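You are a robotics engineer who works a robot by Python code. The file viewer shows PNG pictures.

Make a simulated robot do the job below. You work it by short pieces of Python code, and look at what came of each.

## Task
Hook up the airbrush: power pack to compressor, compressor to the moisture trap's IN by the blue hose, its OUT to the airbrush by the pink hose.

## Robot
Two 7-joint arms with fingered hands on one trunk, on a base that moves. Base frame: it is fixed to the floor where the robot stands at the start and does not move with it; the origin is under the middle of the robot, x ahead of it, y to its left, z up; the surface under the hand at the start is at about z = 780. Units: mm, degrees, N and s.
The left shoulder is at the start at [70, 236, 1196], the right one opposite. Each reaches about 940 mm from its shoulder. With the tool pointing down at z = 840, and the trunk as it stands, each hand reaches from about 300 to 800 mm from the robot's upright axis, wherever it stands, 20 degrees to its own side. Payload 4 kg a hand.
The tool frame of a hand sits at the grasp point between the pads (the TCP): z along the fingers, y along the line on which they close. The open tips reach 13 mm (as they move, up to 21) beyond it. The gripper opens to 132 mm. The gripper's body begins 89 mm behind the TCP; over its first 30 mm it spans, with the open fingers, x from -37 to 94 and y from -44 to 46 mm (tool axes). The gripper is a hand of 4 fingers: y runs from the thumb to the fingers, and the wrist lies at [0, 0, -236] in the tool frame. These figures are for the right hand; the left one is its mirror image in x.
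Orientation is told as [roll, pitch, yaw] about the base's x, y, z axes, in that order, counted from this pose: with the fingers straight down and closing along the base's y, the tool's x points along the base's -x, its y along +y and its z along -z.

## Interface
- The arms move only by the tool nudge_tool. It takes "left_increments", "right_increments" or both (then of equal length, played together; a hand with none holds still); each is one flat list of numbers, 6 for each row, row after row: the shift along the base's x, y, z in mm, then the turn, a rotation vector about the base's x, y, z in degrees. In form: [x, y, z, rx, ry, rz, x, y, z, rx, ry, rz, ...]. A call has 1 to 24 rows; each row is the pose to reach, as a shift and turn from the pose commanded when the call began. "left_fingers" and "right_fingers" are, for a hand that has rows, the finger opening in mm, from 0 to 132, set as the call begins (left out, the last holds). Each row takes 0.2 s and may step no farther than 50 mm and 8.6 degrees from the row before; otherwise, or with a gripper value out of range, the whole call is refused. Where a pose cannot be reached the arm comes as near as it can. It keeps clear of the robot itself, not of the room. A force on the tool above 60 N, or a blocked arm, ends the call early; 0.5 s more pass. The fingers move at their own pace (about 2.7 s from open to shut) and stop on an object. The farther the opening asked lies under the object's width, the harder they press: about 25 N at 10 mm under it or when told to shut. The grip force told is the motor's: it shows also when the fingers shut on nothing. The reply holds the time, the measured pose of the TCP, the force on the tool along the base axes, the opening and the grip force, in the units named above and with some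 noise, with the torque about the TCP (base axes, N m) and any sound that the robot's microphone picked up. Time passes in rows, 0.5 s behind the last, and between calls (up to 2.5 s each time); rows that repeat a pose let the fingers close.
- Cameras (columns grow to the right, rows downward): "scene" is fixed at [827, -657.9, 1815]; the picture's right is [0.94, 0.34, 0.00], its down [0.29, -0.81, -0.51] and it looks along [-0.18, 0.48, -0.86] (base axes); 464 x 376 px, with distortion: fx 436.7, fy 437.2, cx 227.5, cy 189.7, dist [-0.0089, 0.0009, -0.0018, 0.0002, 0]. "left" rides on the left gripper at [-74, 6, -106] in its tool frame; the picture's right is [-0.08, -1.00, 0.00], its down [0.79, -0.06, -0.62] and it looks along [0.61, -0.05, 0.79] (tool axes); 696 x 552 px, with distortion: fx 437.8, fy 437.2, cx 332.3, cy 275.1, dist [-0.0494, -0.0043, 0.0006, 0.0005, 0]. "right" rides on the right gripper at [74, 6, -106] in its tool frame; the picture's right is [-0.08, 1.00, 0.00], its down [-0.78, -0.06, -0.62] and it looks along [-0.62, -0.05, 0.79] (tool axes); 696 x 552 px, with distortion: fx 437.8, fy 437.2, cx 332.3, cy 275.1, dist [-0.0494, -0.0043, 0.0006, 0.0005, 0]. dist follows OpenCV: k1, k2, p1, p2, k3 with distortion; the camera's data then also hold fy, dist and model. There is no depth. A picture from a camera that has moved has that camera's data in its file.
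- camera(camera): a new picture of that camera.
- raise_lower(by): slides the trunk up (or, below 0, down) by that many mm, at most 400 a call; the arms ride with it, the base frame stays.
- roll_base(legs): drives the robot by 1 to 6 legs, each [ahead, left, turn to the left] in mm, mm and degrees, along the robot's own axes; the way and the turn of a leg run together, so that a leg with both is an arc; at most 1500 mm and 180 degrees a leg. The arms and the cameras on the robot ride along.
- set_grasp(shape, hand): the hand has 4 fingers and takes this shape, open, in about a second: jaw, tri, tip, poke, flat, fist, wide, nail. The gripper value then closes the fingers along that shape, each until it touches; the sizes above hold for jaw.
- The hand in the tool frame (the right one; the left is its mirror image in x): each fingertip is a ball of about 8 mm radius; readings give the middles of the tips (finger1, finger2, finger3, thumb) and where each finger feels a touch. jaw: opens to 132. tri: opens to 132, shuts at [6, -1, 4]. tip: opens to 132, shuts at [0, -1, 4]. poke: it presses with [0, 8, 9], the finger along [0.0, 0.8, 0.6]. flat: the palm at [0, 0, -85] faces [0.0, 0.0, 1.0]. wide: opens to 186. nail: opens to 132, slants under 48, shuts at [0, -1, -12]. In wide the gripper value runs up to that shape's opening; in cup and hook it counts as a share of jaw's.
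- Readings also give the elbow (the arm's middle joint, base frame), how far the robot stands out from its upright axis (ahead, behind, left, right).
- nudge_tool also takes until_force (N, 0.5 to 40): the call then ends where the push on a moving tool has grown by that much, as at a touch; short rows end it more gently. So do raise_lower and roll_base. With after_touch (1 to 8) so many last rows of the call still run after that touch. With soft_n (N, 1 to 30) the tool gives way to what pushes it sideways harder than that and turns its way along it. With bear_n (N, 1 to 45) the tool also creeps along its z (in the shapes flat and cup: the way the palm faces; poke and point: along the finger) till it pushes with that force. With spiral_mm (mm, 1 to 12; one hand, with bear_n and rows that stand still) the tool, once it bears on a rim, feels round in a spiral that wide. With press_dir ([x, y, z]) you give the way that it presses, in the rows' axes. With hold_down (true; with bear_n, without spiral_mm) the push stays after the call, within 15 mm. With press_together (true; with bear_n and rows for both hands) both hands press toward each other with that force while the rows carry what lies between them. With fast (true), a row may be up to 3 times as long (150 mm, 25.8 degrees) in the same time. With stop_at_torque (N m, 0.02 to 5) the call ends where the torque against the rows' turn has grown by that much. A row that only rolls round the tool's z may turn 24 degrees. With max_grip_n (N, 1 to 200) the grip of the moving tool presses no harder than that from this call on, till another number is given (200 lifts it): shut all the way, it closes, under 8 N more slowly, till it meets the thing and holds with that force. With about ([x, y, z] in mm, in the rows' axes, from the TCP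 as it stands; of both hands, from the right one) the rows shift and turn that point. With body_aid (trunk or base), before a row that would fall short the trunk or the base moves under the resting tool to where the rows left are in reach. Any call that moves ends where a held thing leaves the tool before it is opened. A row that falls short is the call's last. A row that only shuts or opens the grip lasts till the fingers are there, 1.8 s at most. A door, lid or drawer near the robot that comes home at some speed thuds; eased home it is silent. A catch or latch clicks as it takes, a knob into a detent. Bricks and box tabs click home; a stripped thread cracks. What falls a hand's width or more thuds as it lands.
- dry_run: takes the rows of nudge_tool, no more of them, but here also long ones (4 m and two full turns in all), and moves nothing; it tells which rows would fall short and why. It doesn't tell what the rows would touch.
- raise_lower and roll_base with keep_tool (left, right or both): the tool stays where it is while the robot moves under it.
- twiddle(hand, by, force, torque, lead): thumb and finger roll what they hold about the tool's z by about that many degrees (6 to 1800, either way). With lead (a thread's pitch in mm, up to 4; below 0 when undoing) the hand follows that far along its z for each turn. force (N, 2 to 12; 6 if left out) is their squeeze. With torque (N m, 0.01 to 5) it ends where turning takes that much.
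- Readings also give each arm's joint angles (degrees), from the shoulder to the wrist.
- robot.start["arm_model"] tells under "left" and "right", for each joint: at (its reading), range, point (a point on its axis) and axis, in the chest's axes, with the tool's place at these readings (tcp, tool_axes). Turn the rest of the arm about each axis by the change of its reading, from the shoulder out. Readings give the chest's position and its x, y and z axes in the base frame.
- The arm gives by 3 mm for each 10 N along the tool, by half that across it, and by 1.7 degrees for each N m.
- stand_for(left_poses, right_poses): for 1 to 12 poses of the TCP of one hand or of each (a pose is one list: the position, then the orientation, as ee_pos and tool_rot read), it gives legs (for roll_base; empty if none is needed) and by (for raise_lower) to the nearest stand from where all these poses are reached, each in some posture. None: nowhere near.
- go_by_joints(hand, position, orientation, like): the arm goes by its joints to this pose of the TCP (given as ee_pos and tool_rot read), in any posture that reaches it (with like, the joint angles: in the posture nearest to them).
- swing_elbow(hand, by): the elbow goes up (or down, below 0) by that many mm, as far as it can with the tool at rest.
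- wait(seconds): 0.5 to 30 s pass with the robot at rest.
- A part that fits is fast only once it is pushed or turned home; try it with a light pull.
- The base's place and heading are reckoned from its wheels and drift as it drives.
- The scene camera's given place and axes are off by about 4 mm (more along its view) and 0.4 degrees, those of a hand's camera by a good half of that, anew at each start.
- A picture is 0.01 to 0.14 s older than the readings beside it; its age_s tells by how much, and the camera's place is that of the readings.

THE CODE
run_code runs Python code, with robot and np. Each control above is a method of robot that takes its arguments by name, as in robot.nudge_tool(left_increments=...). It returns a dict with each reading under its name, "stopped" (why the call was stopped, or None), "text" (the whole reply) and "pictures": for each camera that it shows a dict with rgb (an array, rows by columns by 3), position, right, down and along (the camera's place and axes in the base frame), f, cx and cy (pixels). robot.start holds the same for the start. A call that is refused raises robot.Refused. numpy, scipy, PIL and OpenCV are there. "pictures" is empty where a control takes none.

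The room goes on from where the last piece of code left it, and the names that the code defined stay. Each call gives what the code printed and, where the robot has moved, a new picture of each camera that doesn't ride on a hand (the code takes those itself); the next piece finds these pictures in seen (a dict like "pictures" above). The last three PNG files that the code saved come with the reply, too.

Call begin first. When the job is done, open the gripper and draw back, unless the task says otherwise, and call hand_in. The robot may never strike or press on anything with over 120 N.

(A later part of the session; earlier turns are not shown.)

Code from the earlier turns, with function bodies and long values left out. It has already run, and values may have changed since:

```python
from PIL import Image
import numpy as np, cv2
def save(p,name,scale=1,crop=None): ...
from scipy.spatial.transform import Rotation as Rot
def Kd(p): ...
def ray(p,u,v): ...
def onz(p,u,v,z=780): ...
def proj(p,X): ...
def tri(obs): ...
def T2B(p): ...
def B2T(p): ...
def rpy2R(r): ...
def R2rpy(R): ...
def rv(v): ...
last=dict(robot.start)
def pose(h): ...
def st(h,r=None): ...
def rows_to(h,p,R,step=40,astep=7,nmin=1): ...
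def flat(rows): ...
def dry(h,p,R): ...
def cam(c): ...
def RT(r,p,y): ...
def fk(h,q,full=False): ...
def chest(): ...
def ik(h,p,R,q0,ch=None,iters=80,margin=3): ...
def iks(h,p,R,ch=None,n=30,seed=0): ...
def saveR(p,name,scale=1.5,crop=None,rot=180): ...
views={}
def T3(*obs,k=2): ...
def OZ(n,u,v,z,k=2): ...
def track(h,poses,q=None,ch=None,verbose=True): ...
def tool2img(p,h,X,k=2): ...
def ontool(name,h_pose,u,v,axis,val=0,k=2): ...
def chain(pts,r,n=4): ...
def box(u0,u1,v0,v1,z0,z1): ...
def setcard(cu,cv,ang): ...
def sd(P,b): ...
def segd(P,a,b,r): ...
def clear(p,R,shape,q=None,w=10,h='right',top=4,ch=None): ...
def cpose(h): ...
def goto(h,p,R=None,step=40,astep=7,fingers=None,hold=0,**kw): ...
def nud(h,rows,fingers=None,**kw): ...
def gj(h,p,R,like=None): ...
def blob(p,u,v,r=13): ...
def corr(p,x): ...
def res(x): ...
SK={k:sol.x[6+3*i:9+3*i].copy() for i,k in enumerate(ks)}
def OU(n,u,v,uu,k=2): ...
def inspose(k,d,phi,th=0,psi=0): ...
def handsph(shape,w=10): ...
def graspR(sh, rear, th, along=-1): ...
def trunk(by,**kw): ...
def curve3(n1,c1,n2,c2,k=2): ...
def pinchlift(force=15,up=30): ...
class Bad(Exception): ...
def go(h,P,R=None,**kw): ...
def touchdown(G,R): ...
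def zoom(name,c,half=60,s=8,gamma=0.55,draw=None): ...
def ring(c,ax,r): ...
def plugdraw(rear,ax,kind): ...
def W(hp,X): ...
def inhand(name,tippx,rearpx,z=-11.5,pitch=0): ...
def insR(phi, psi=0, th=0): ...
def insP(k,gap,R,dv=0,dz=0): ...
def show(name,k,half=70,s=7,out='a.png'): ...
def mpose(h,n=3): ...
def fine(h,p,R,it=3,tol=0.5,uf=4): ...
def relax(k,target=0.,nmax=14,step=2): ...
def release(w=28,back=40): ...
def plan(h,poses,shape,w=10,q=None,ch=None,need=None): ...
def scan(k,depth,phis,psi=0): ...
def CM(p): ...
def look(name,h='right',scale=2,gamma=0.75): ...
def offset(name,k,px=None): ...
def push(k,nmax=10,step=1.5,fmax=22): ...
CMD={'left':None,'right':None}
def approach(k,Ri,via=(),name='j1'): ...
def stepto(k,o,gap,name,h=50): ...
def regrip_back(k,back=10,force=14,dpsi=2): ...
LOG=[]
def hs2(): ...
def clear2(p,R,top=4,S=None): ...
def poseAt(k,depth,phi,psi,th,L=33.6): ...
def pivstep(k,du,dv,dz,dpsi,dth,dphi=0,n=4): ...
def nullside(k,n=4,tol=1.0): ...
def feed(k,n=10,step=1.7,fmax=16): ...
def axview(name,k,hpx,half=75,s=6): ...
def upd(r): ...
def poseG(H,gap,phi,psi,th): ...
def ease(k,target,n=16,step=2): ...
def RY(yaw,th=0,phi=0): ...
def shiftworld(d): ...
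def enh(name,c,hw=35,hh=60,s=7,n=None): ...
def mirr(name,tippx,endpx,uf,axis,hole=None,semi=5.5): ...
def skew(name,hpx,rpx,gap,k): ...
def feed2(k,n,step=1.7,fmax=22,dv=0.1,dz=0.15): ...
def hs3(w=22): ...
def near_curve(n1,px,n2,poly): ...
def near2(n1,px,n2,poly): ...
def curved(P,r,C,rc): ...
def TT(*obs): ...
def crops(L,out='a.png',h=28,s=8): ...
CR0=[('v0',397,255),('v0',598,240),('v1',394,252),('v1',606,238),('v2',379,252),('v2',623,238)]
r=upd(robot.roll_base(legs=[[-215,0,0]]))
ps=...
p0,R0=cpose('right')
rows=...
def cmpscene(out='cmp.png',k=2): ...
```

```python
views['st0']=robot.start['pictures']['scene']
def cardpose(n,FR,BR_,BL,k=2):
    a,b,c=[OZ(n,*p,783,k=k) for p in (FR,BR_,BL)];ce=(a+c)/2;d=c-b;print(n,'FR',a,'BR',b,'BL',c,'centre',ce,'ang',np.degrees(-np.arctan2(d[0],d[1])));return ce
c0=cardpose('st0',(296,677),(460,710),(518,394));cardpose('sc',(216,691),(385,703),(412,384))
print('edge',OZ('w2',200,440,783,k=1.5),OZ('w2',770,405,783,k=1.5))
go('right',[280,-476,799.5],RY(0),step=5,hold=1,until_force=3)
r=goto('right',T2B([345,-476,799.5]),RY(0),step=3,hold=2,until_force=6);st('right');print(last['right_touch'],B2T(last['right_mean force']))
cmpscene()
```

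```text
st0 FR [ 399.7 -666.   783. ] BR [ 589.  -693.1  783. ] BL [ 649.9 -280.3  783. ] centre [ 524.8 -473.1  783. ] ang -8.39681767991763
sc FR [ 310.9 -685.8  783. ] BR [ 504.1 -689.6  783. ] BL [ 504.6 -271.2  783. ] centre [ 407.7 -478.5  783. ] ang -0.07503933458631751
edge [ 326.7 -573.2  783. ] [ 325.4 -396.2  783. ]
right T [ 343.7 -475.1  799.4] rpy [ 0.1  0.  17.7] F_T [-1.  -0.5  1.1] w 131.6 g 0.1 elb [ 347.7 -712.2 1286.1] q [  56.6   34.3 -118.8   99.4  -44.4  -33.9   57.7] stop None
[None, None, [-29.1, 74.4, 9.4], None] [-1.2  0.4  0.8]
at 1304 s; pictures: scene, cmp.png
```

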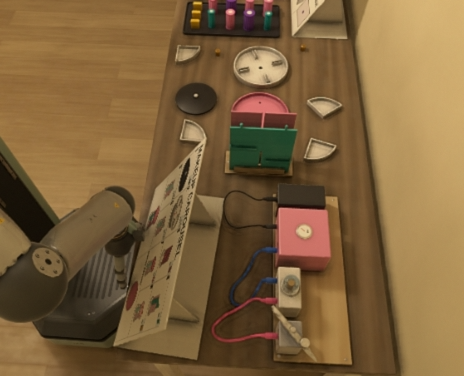

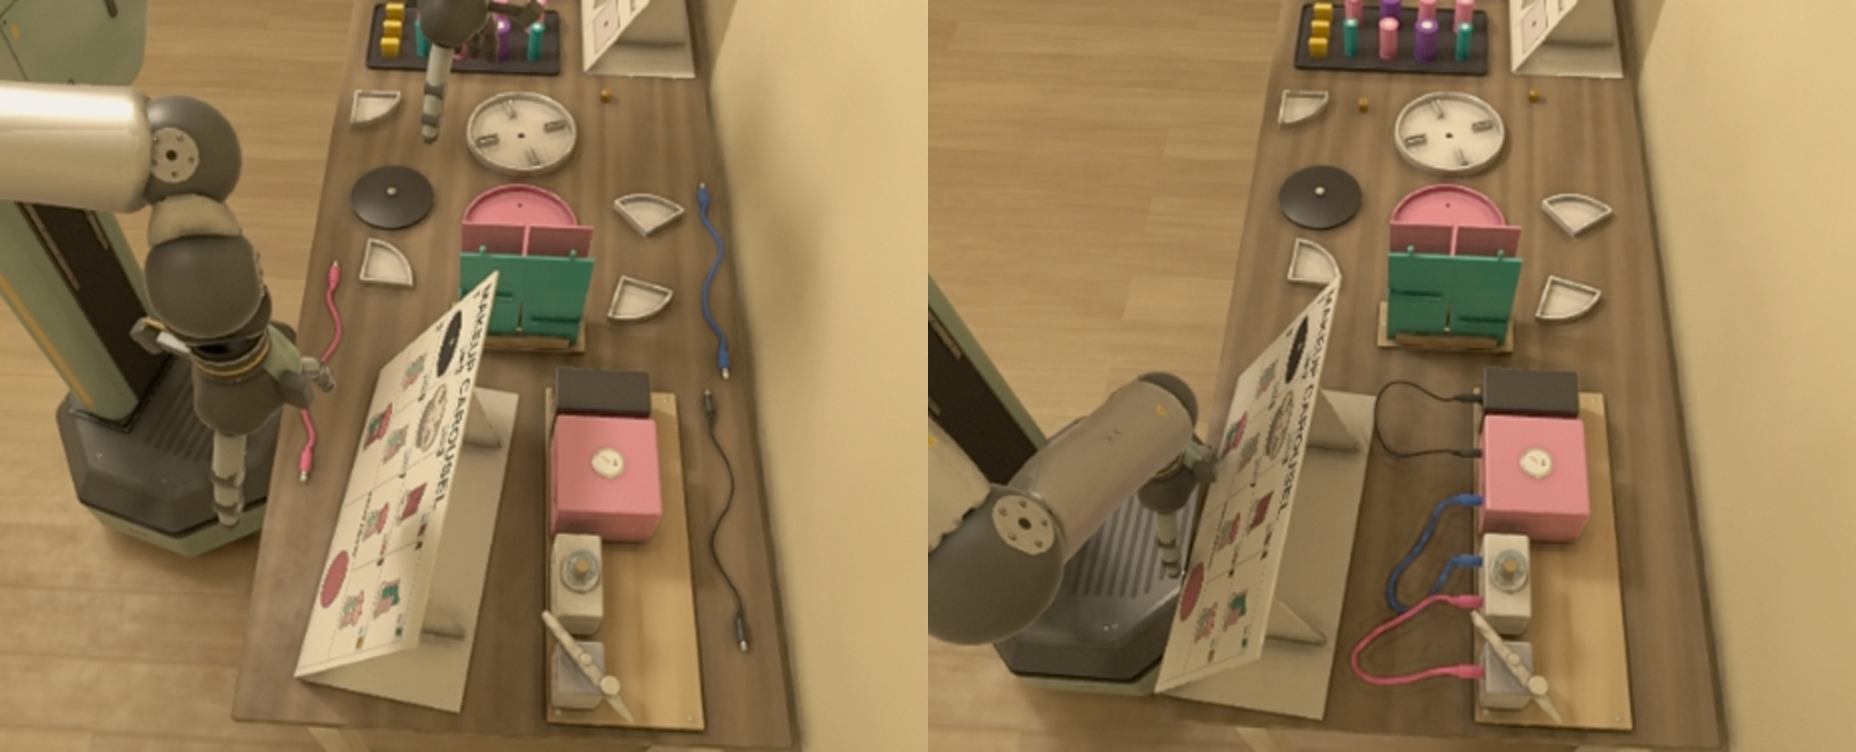

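```python
cardpose('sc',(1156-928,691),(1323-928,718),(1376-928,396))
r=goto('right',T2B([380,-466,799.5]),RY(0),step=2.5,hold=2,until_force=6);st('right');print(last['right_touch'],B2T(last['right_mean force']))
cmpscene()
```

```text
sc FR [ 324.5 -685.2  783. ] BR [ 516.6 -705.1  783. ] BL [ 554.9 -287.8  783. ] centre [ 439.7 -486.5  783. ] ang -5.234891243519781
right T [ 379.5 -464.5  798.2] rpy [-0.1  0.  17.4] F_T [-1.7  0.4  1.3] w 131.8 g 0.0 elb [ 362.9 -695.5 1287.7] q [  58.3   31.2 -117.5   94.5  -46.5  -29.8   58. ] stop None
[None, None, [-28.8, 73.1, 8.3], [-5.3, -83.5, 9.2]] [-1.4 -0.4  0.7]
at 1308 s; pictures: scene, cmp.png
```

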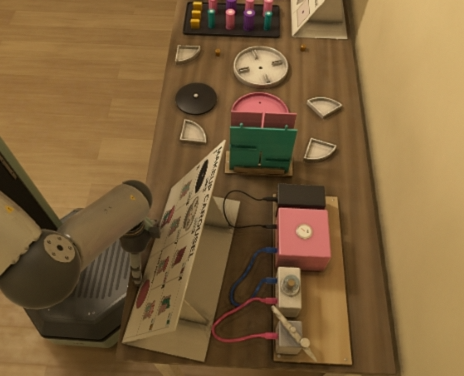

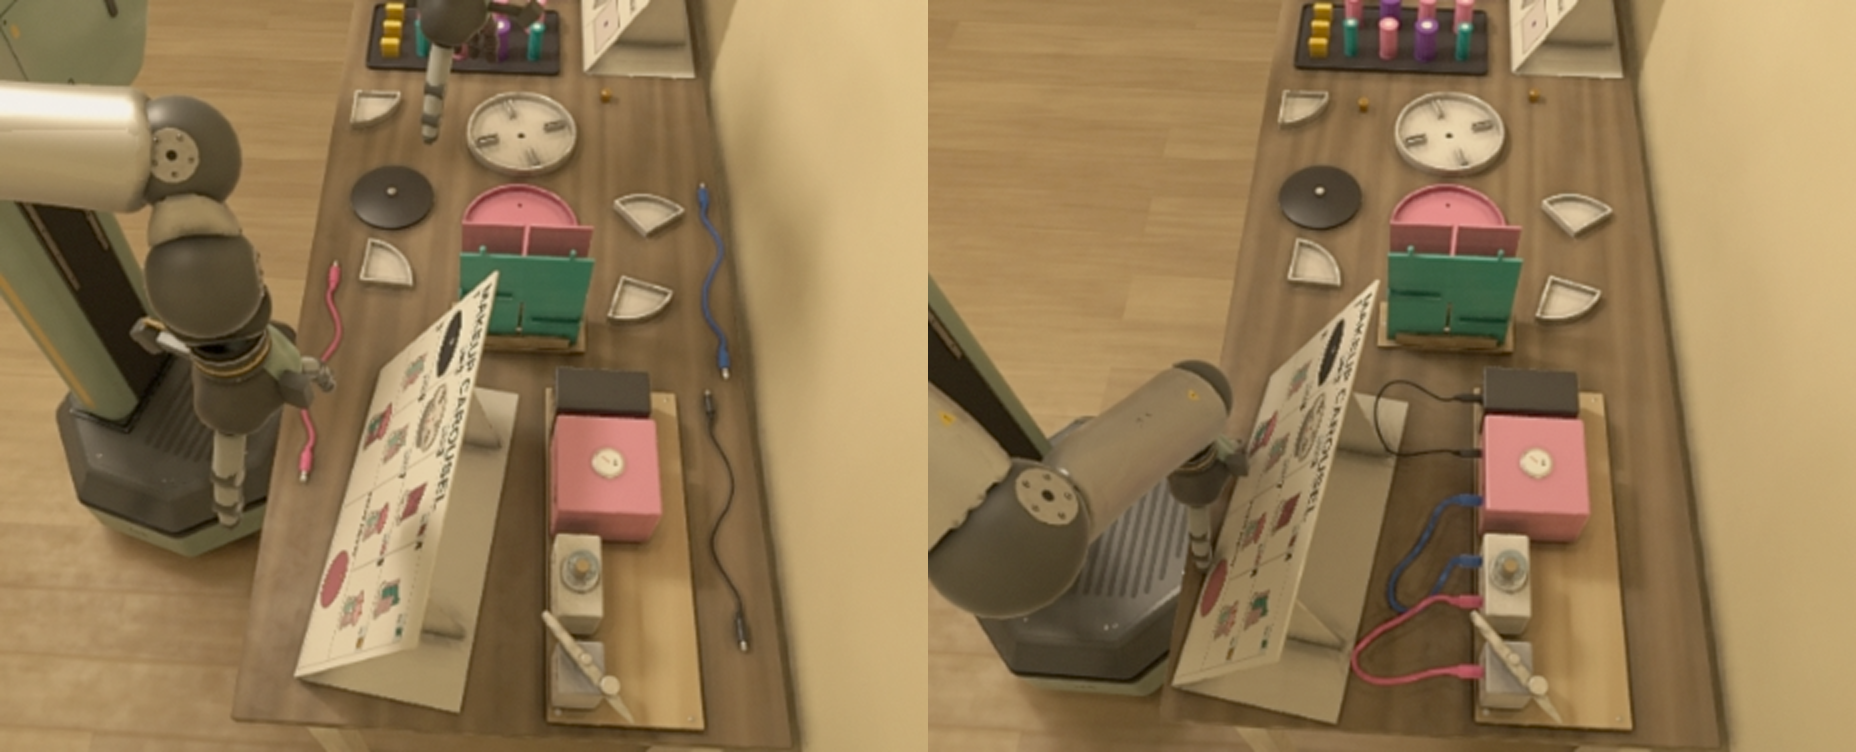

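```python
cardpose('sc',(1174-928,686),(1338-928,722),(1408-928,402))
r=goto('right',T2B([403,-448,799.5]),RY(1),step=2,hold=2,until_force=4);st('right');print(last['right_touch'],B2T(last['right_mean force']))
cmpscene();save({'rgb':views['sc']['rgb'][150:376,110:330]},'z.png',5)
```

```text
sc FR [ 344.1 -678.7  783. ] BR [ 533.7 -708.5  783. ] BL [ 598.6 -295.1  783. ] centre [ 471.4 -486.9  783. ] ang -8.924208053031647
right T [ 401.5 -448.1  798.9] rpy [-0.4 -0.3 18. ] F_T [-1.1 -0.2  0.4] w 131.4 g 0.1 elb [ 369.7 -674.1 1282.2] q [  58.7   27.8 -115.9   90.5  -48.6  -28.2   58. ] stop None
[None, None, None, [-6.0, -84.0, 10.2]] [-1.2 -0.2  1. ]
at 1312 s; pictures: scene, cmp.png, z.png
```

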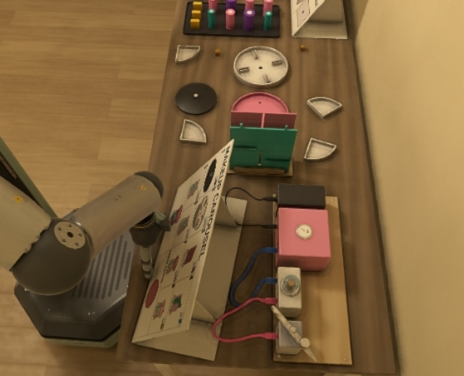

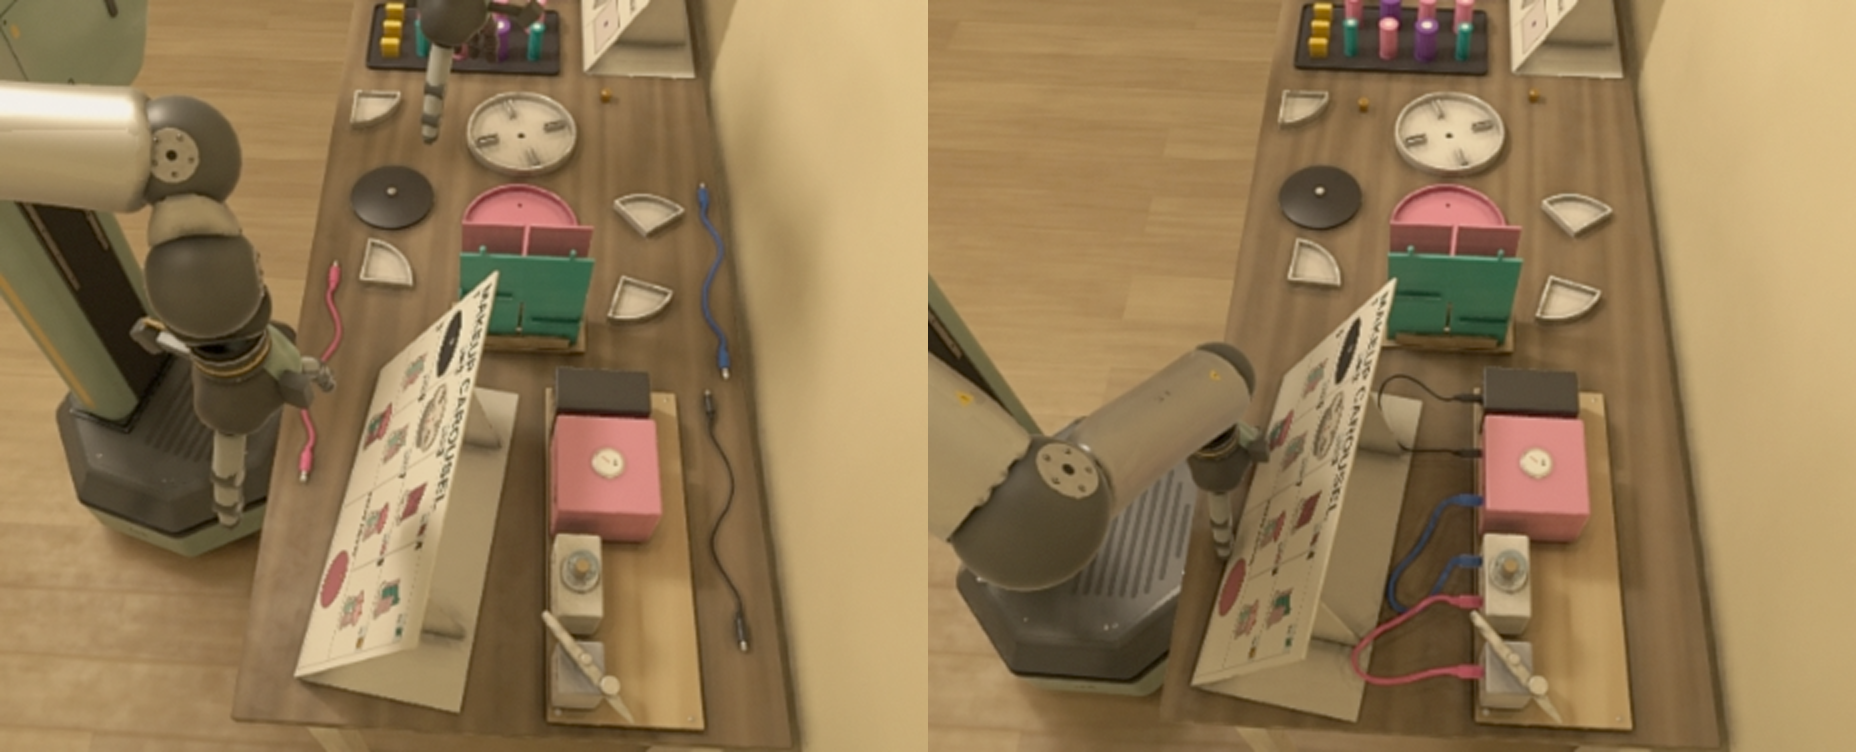

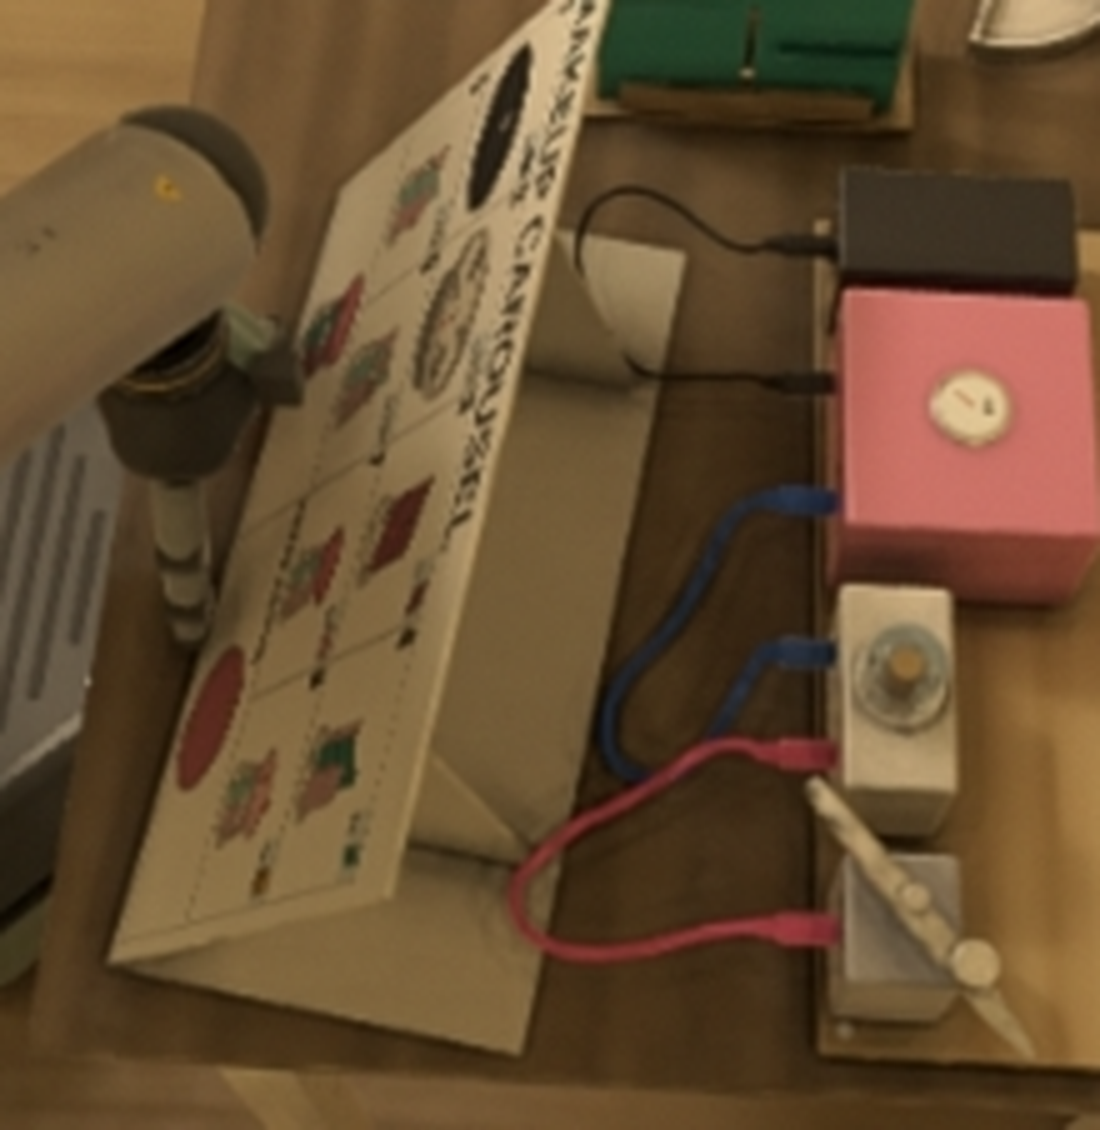

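```python
c=cardpose('sc',(1192-928,684),(1356-928,721),(1422-928,400));print(np.linalg.norm(c-c0))
r=goto('right',T2B([418,-440,799.5]),RY(1.5),step=1.5,hold=2,until_force=3);st('right');print(last['right_touch'],B2T(last['right_mean force']))
cmpscene();save({'rgb':views['sc']['rgb'][150:376,110:330]},'z.png',5)
```

```text
sc FR [ 364.2 -675.5  783. ] BR [ 553.8 -706.5  783. ] BL [ 617.5 -291.2  783. ] centre [ 490.9 -483.3  783. ] ang -8.72570797556595
35.426337364969726
right T [ 416.1 -439.   800.7] rpy [-0.2 -0.1 18.8] F_T [-2.2 -0.7  1.4] w 131.4 g 0.0 elb [ 379.4 -662.8 1286.4] q [  59.7   25.7 -116.3   87.7  -48.7  -25.7   57.4] stop None
[None, None, None, [-6.5, -83.7, 9.2]] [-1.8 -0.2  0.7]
at 1316 s; pictures: scene, cmp.png, z.png
```

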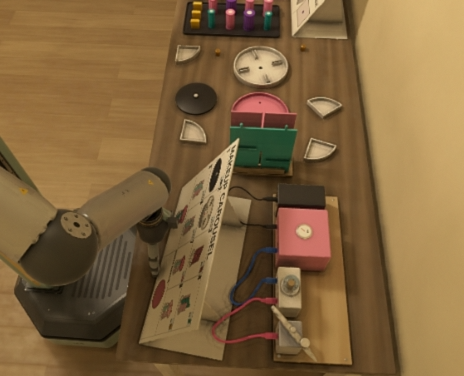

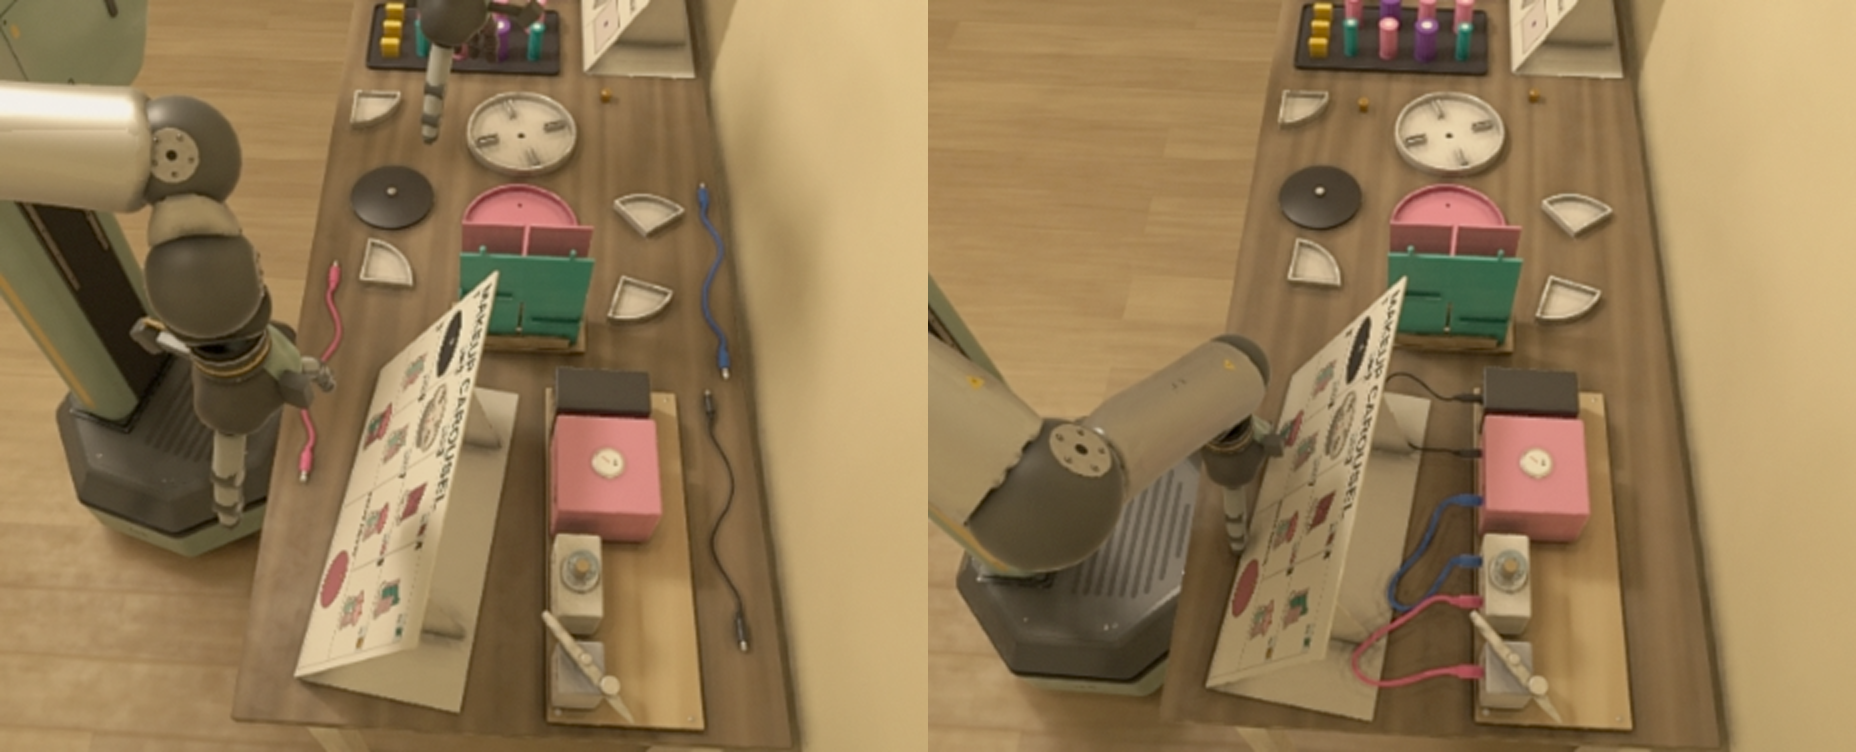

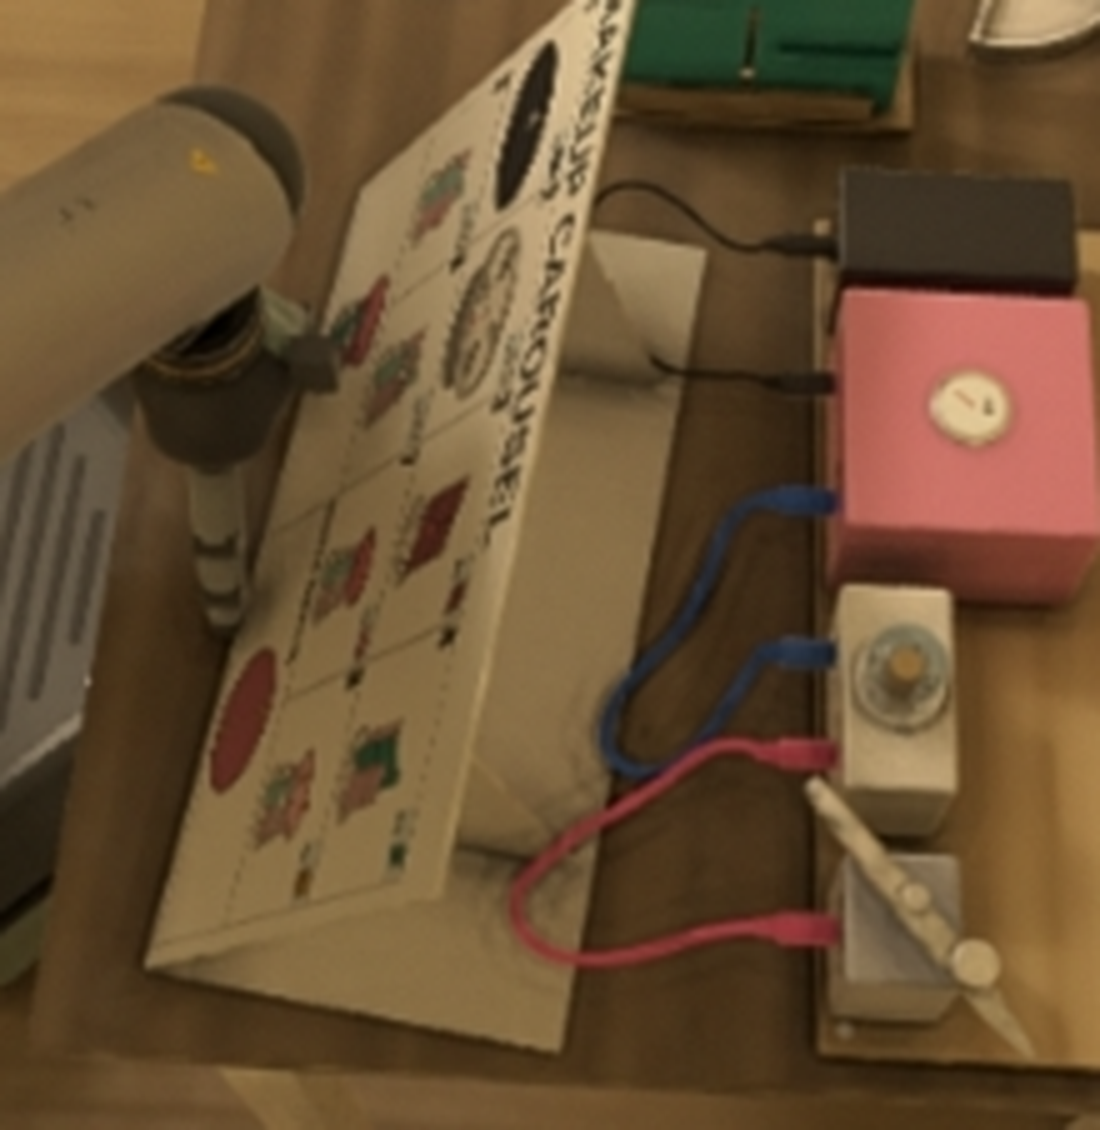

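```python
c=cardpose('sc',(1207-928,686),(1372-928,720),(1431-928,397));print(np.linalg.norm(c-c0))
go('right',[385,-440,812],RY(1),step=4);go('right',[375,-440,900],RY(0),step=15);go('right',[400,-420,1100],RY(0),step=25,hold=1)
upd(robot.wait(seconds=15));st('right');cmpscene()
```

```text
sc FR [ 381.7 -676.9  783. ] BR [ 571.6 -704.6  783. ] BL [ 629.6 -285.9  783. ] centre [ 505.6 -481.4  783. ] ang -7.891776608501021
20.855544647628754
right T [ 399.3 -417.7 1101.2] rpy [-0.2 -0.2 17.6] F_T [ 0.4 -0.2  1. ] w 131.4 g 0.1 elb [ 415.6 -682.6 1509.2] q [ 100.6   29.2 -112.6  130.9  -70.9   -4.4   98.9] stop None
at 1337 s; pictures: scene, cmp.png
```

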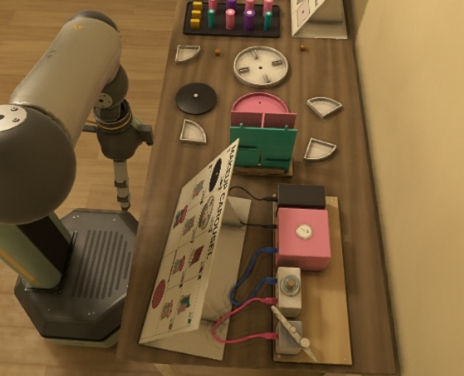

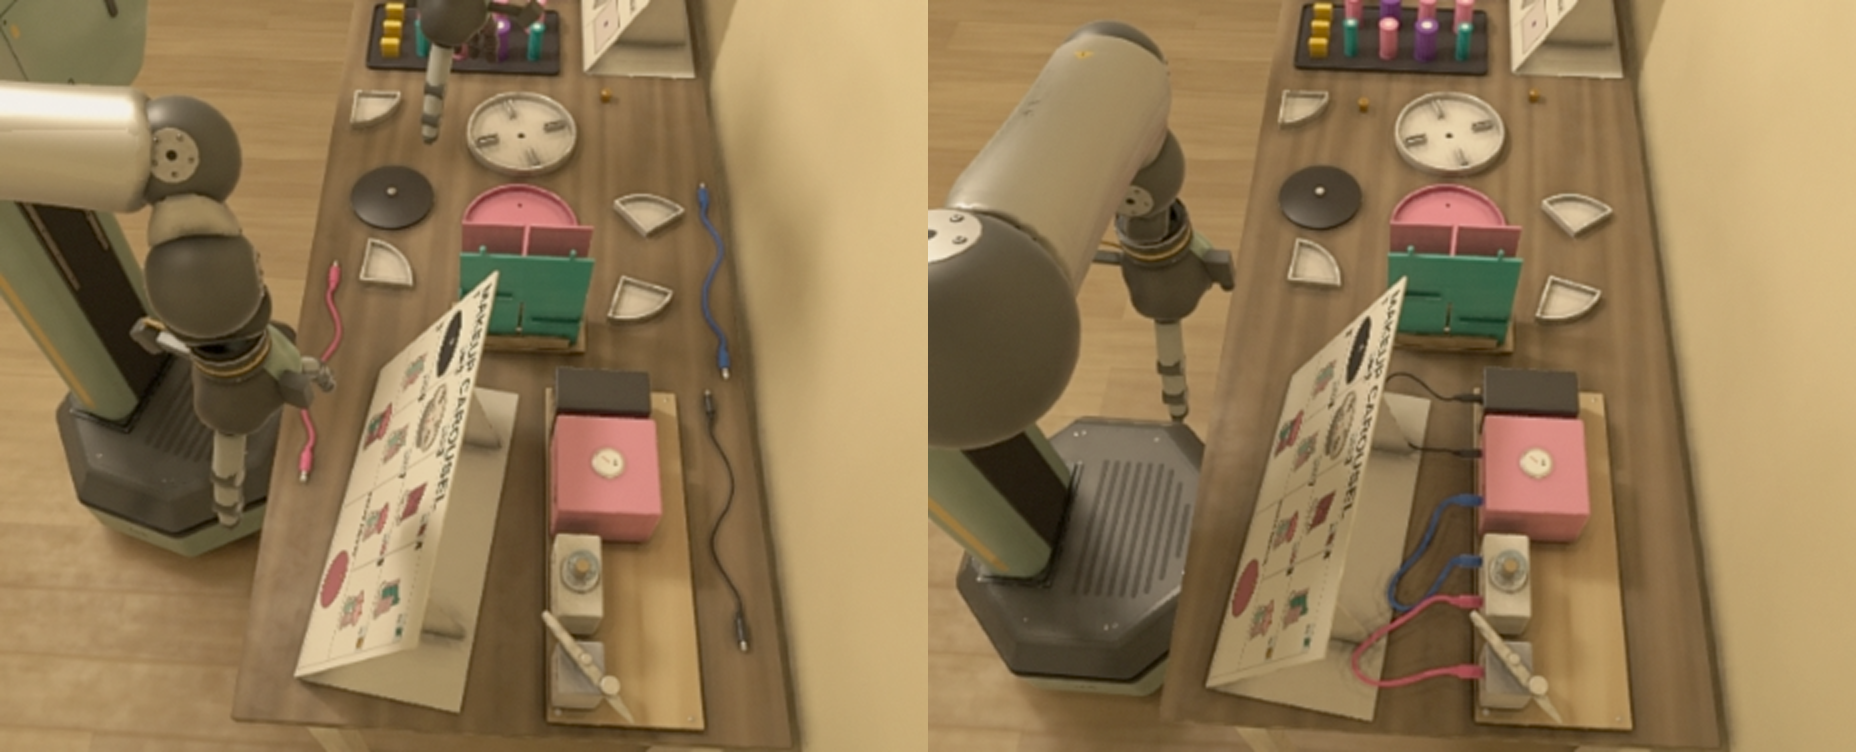

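```python
setcard(522,-483,-8)
r=upd(robot.roll_base(legs=[[175,0,0]]));CMD['right']=None;CMD['left']=None;print(r['stopped'],B2T(last['chest position']));st('right')
ps=[(T2B([700,-410,1100]),RY(0,-8,0)),(T2B([732,-370,1010]),RY(0,-20,0)),(T2B([732,-590,1000]),RY(0,-20,0))]
plan('right',ps,'jaw',w=132,need=25)
go('right',B2T(ps[0][0]),ps[0][1],step=20)
for i,(p_,R_) in enumerate(ps[1:]):
    go('right',B2T(p_),R_,step=15,astep=5,hold=2);look('x%d'%i,scale=1.5)
ims=[]
for k,n in(('bAIR','x1'),('OUT','x1'),('IN','x1'),('AIR','x0'),('POW','x0'),('pOUT','x0')):
    c=proj(views[n],T2B(SK[k]-[8,0,0]))[0];ims.append(zoom(n,c,32,7,gamma=0.5))
Image.fromarray(np.vstack([np.hstack(ims[:3]),np.hstack(ims[3:])])).save('a.png')
```

```text
None [ 215.7 -301.8 1463.8]
right T [ 577.6 -416.5 1100.4] rpy [ 0.  -0.1 17.6] F_T [-0.3 -0.2  0.7] w 131.4 g 0.0 elb [ 598.1 -682.6 1510.4] q [ 100.6   29.2 -112.6  130.9  -70.9   -4.3   98.9] stop None
[ 700. -410. 1100.] e0 [ 100.   23. -114.   97.  -71.   14.   73.] [(84, 'f23', 'card'), (102, 'f0', 'card'), (121, 'f-23', 'card')]
[ 732. -370. 1010.] e0 [  88.    3. -123.   59.  -71.   31.   56.] [(77, 'f-23', 'rack'), (80, 'f0', 'rack'), (84, 'f23', 'rack')]
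[ 732. -590. 1000.] e0 [  91.   26. -130.   67.  -69.   29.   39.] [(64, 'th', 'brush'), (81, 'f-23', 'brush'), (88, 'f0', 'brush')]
at 1350 s; pictures: scene, x0.png, x1.png, a.png
```

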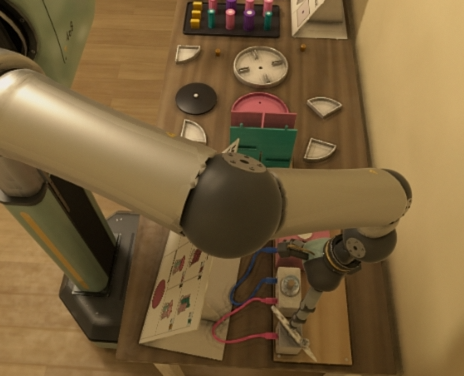

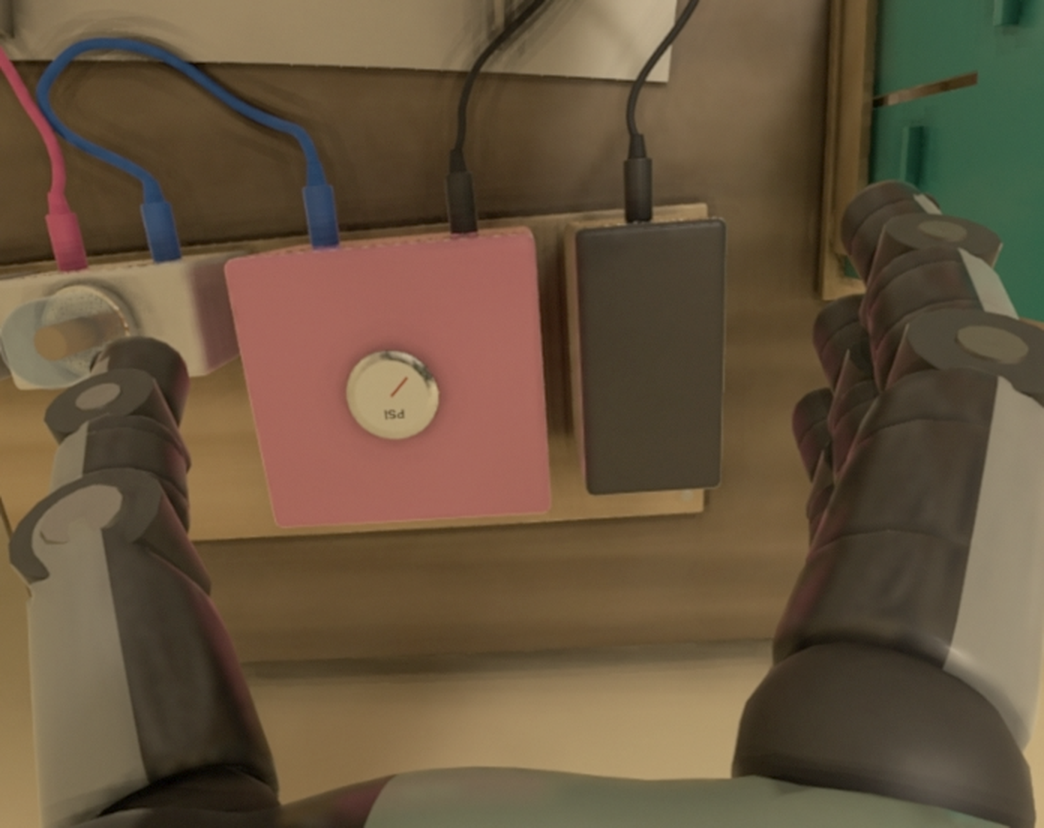

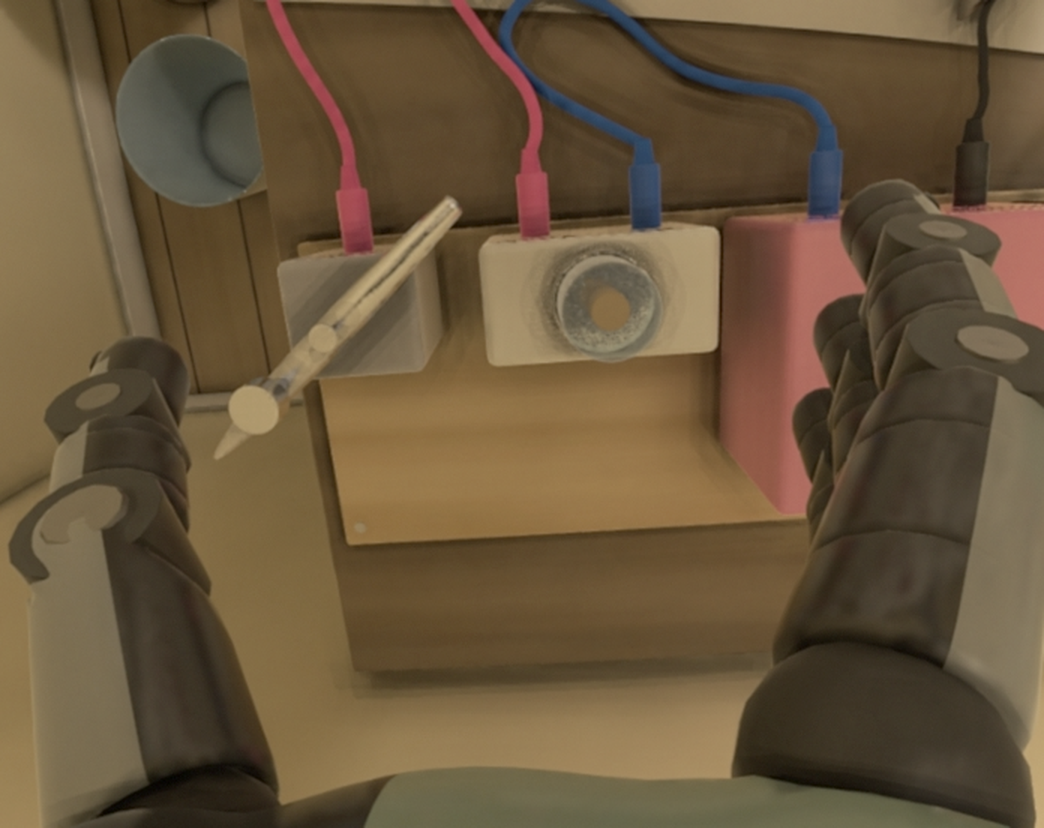

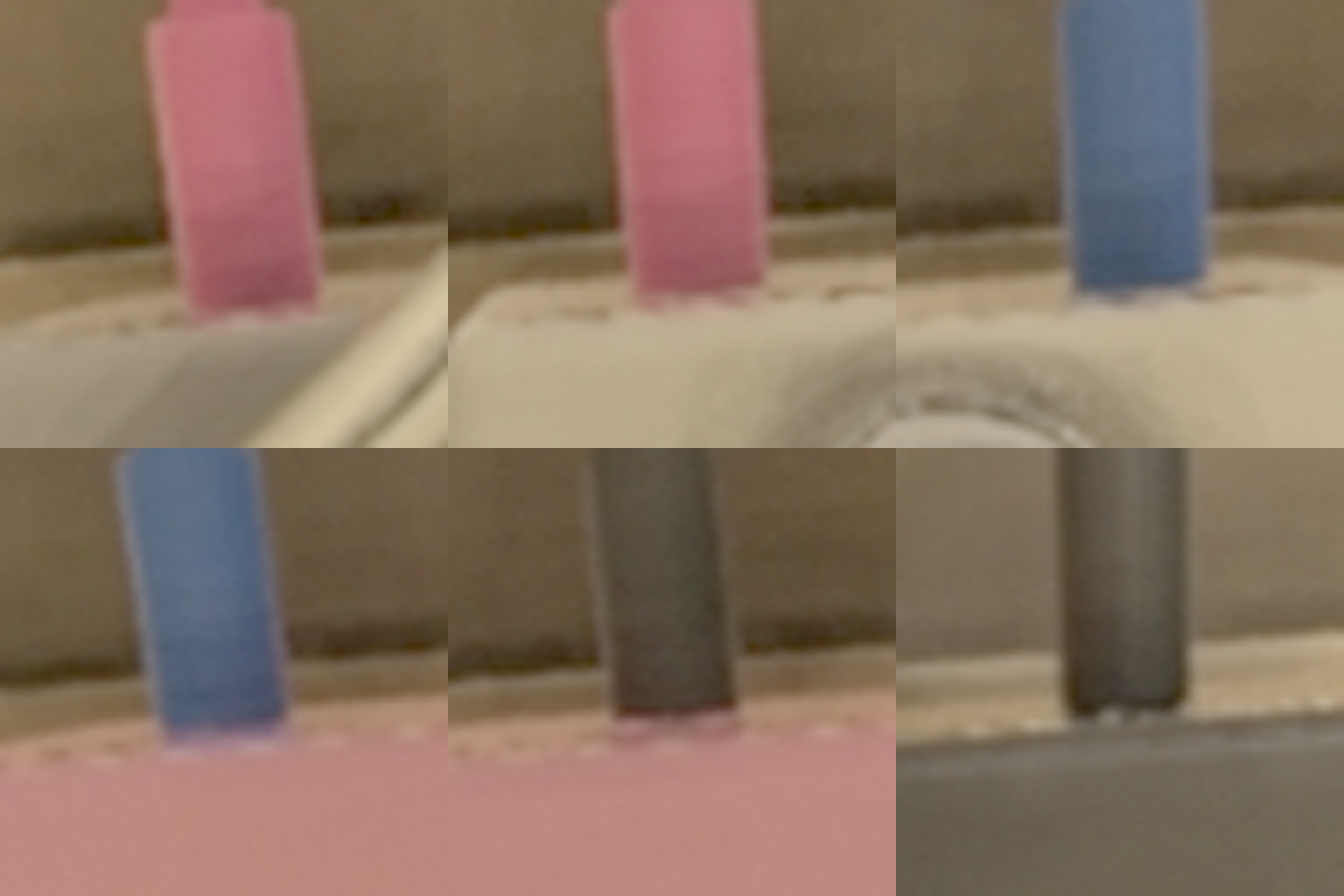

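```python
ps=[(T2B([715,-520,1080]),RY(0,-10,0)),(T2B([690,-430,1110]),RY(0,-5,0)),(T2B([575,-420,1110]),RY(0))]
plan('right',ps,'jaw',w=132,need=25)
for p_,R_ in ps:go('right',B2T(p_),R_,step=20)
r=upd(robot.roll_base(legs=[[-200,0,0],[0,200,0]]));CMD['right']=None;CMD['left']=None;print(r['stopped'],B2T(last['chest position']))
upd(robot.wait(seconds=5));st('right');st('left');cmpscene();print(LOG)
```

```text
[ 715. -520. 1080.] e0 [ 102.   33. -121.   95.  -70.   17.   59.] [(102, 'f23', 'card'), (122, 'f0', 'card'), (143, 'f-23', 'card')]
[ 690. -430. 1110.] e0 [ 103.   27. -115.  105.  -70.   12.   76.] [(85, 'f23', 'card'), (101, 'f0', 'card'), (119, 'f-23', 'card')]
[ 575. -420. 1110.] e0 [ 103.   30. -112.  132.  -71.   -1.   99.] [(51, 'f-23', 'card'), (53, 'th', 'card'), (55, 'f0', 'card')]
None [  12.   -91.8 1453.3]
right T [ 371.  -214.3 1112.9] rpy [-0.1  0.  17.5] F_T [ 0.2  0.4 -0.1] w 131.4 g 0.0 elb [ 387.6 -482.9 1522.5] q [ 104.6   30.2 -112.2  133.2  -70.8   -0.7  100.4] stop None
left T [  82.8  501.  1145.5] rpy [  0.1  -0.1 157.2] F_T [-0.7  0.3  0.3] w 131.7 g 0.0 elb [-132.2  373.5 1605. ] q [ 55.1 142.9 -88.3 125.9 -57.6  10.5 -53.8] stop None
[(996.6, 'snap'), (1154.3, 'snap'), (1242.6, 'snap')]
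at 1364 s; pictures: scene, cmp.png
```

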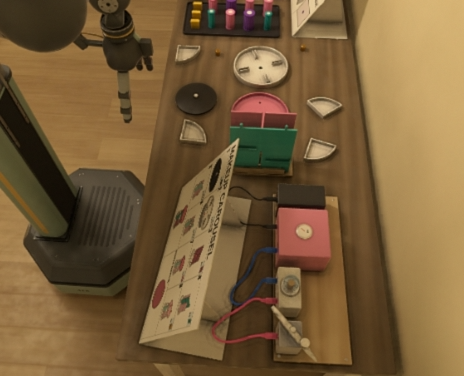

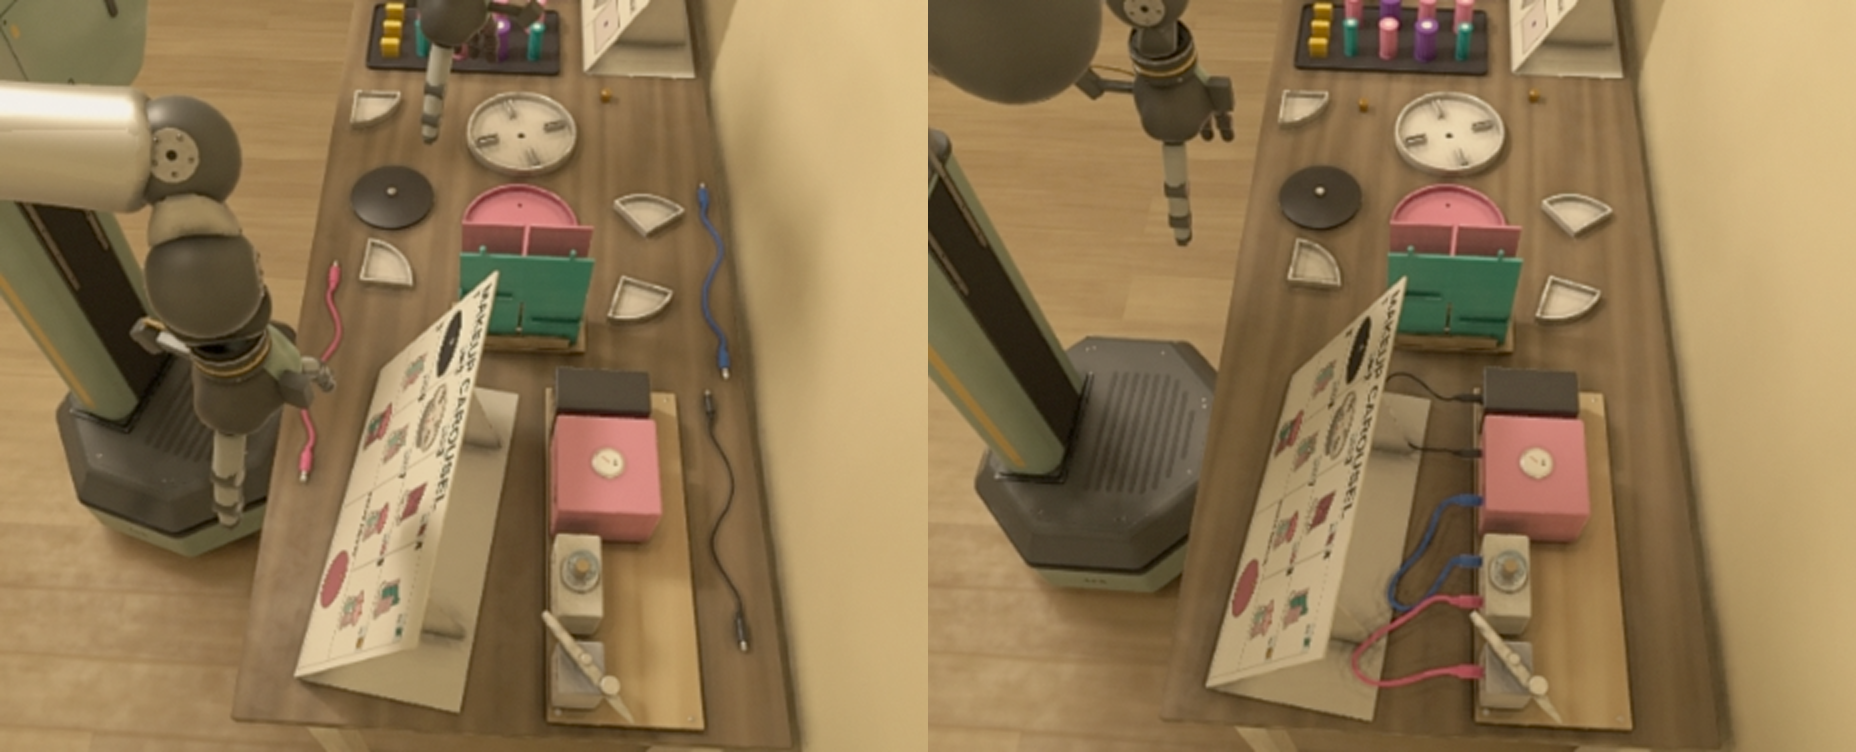

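Request:
hand_in()

```text
Handed in.
```

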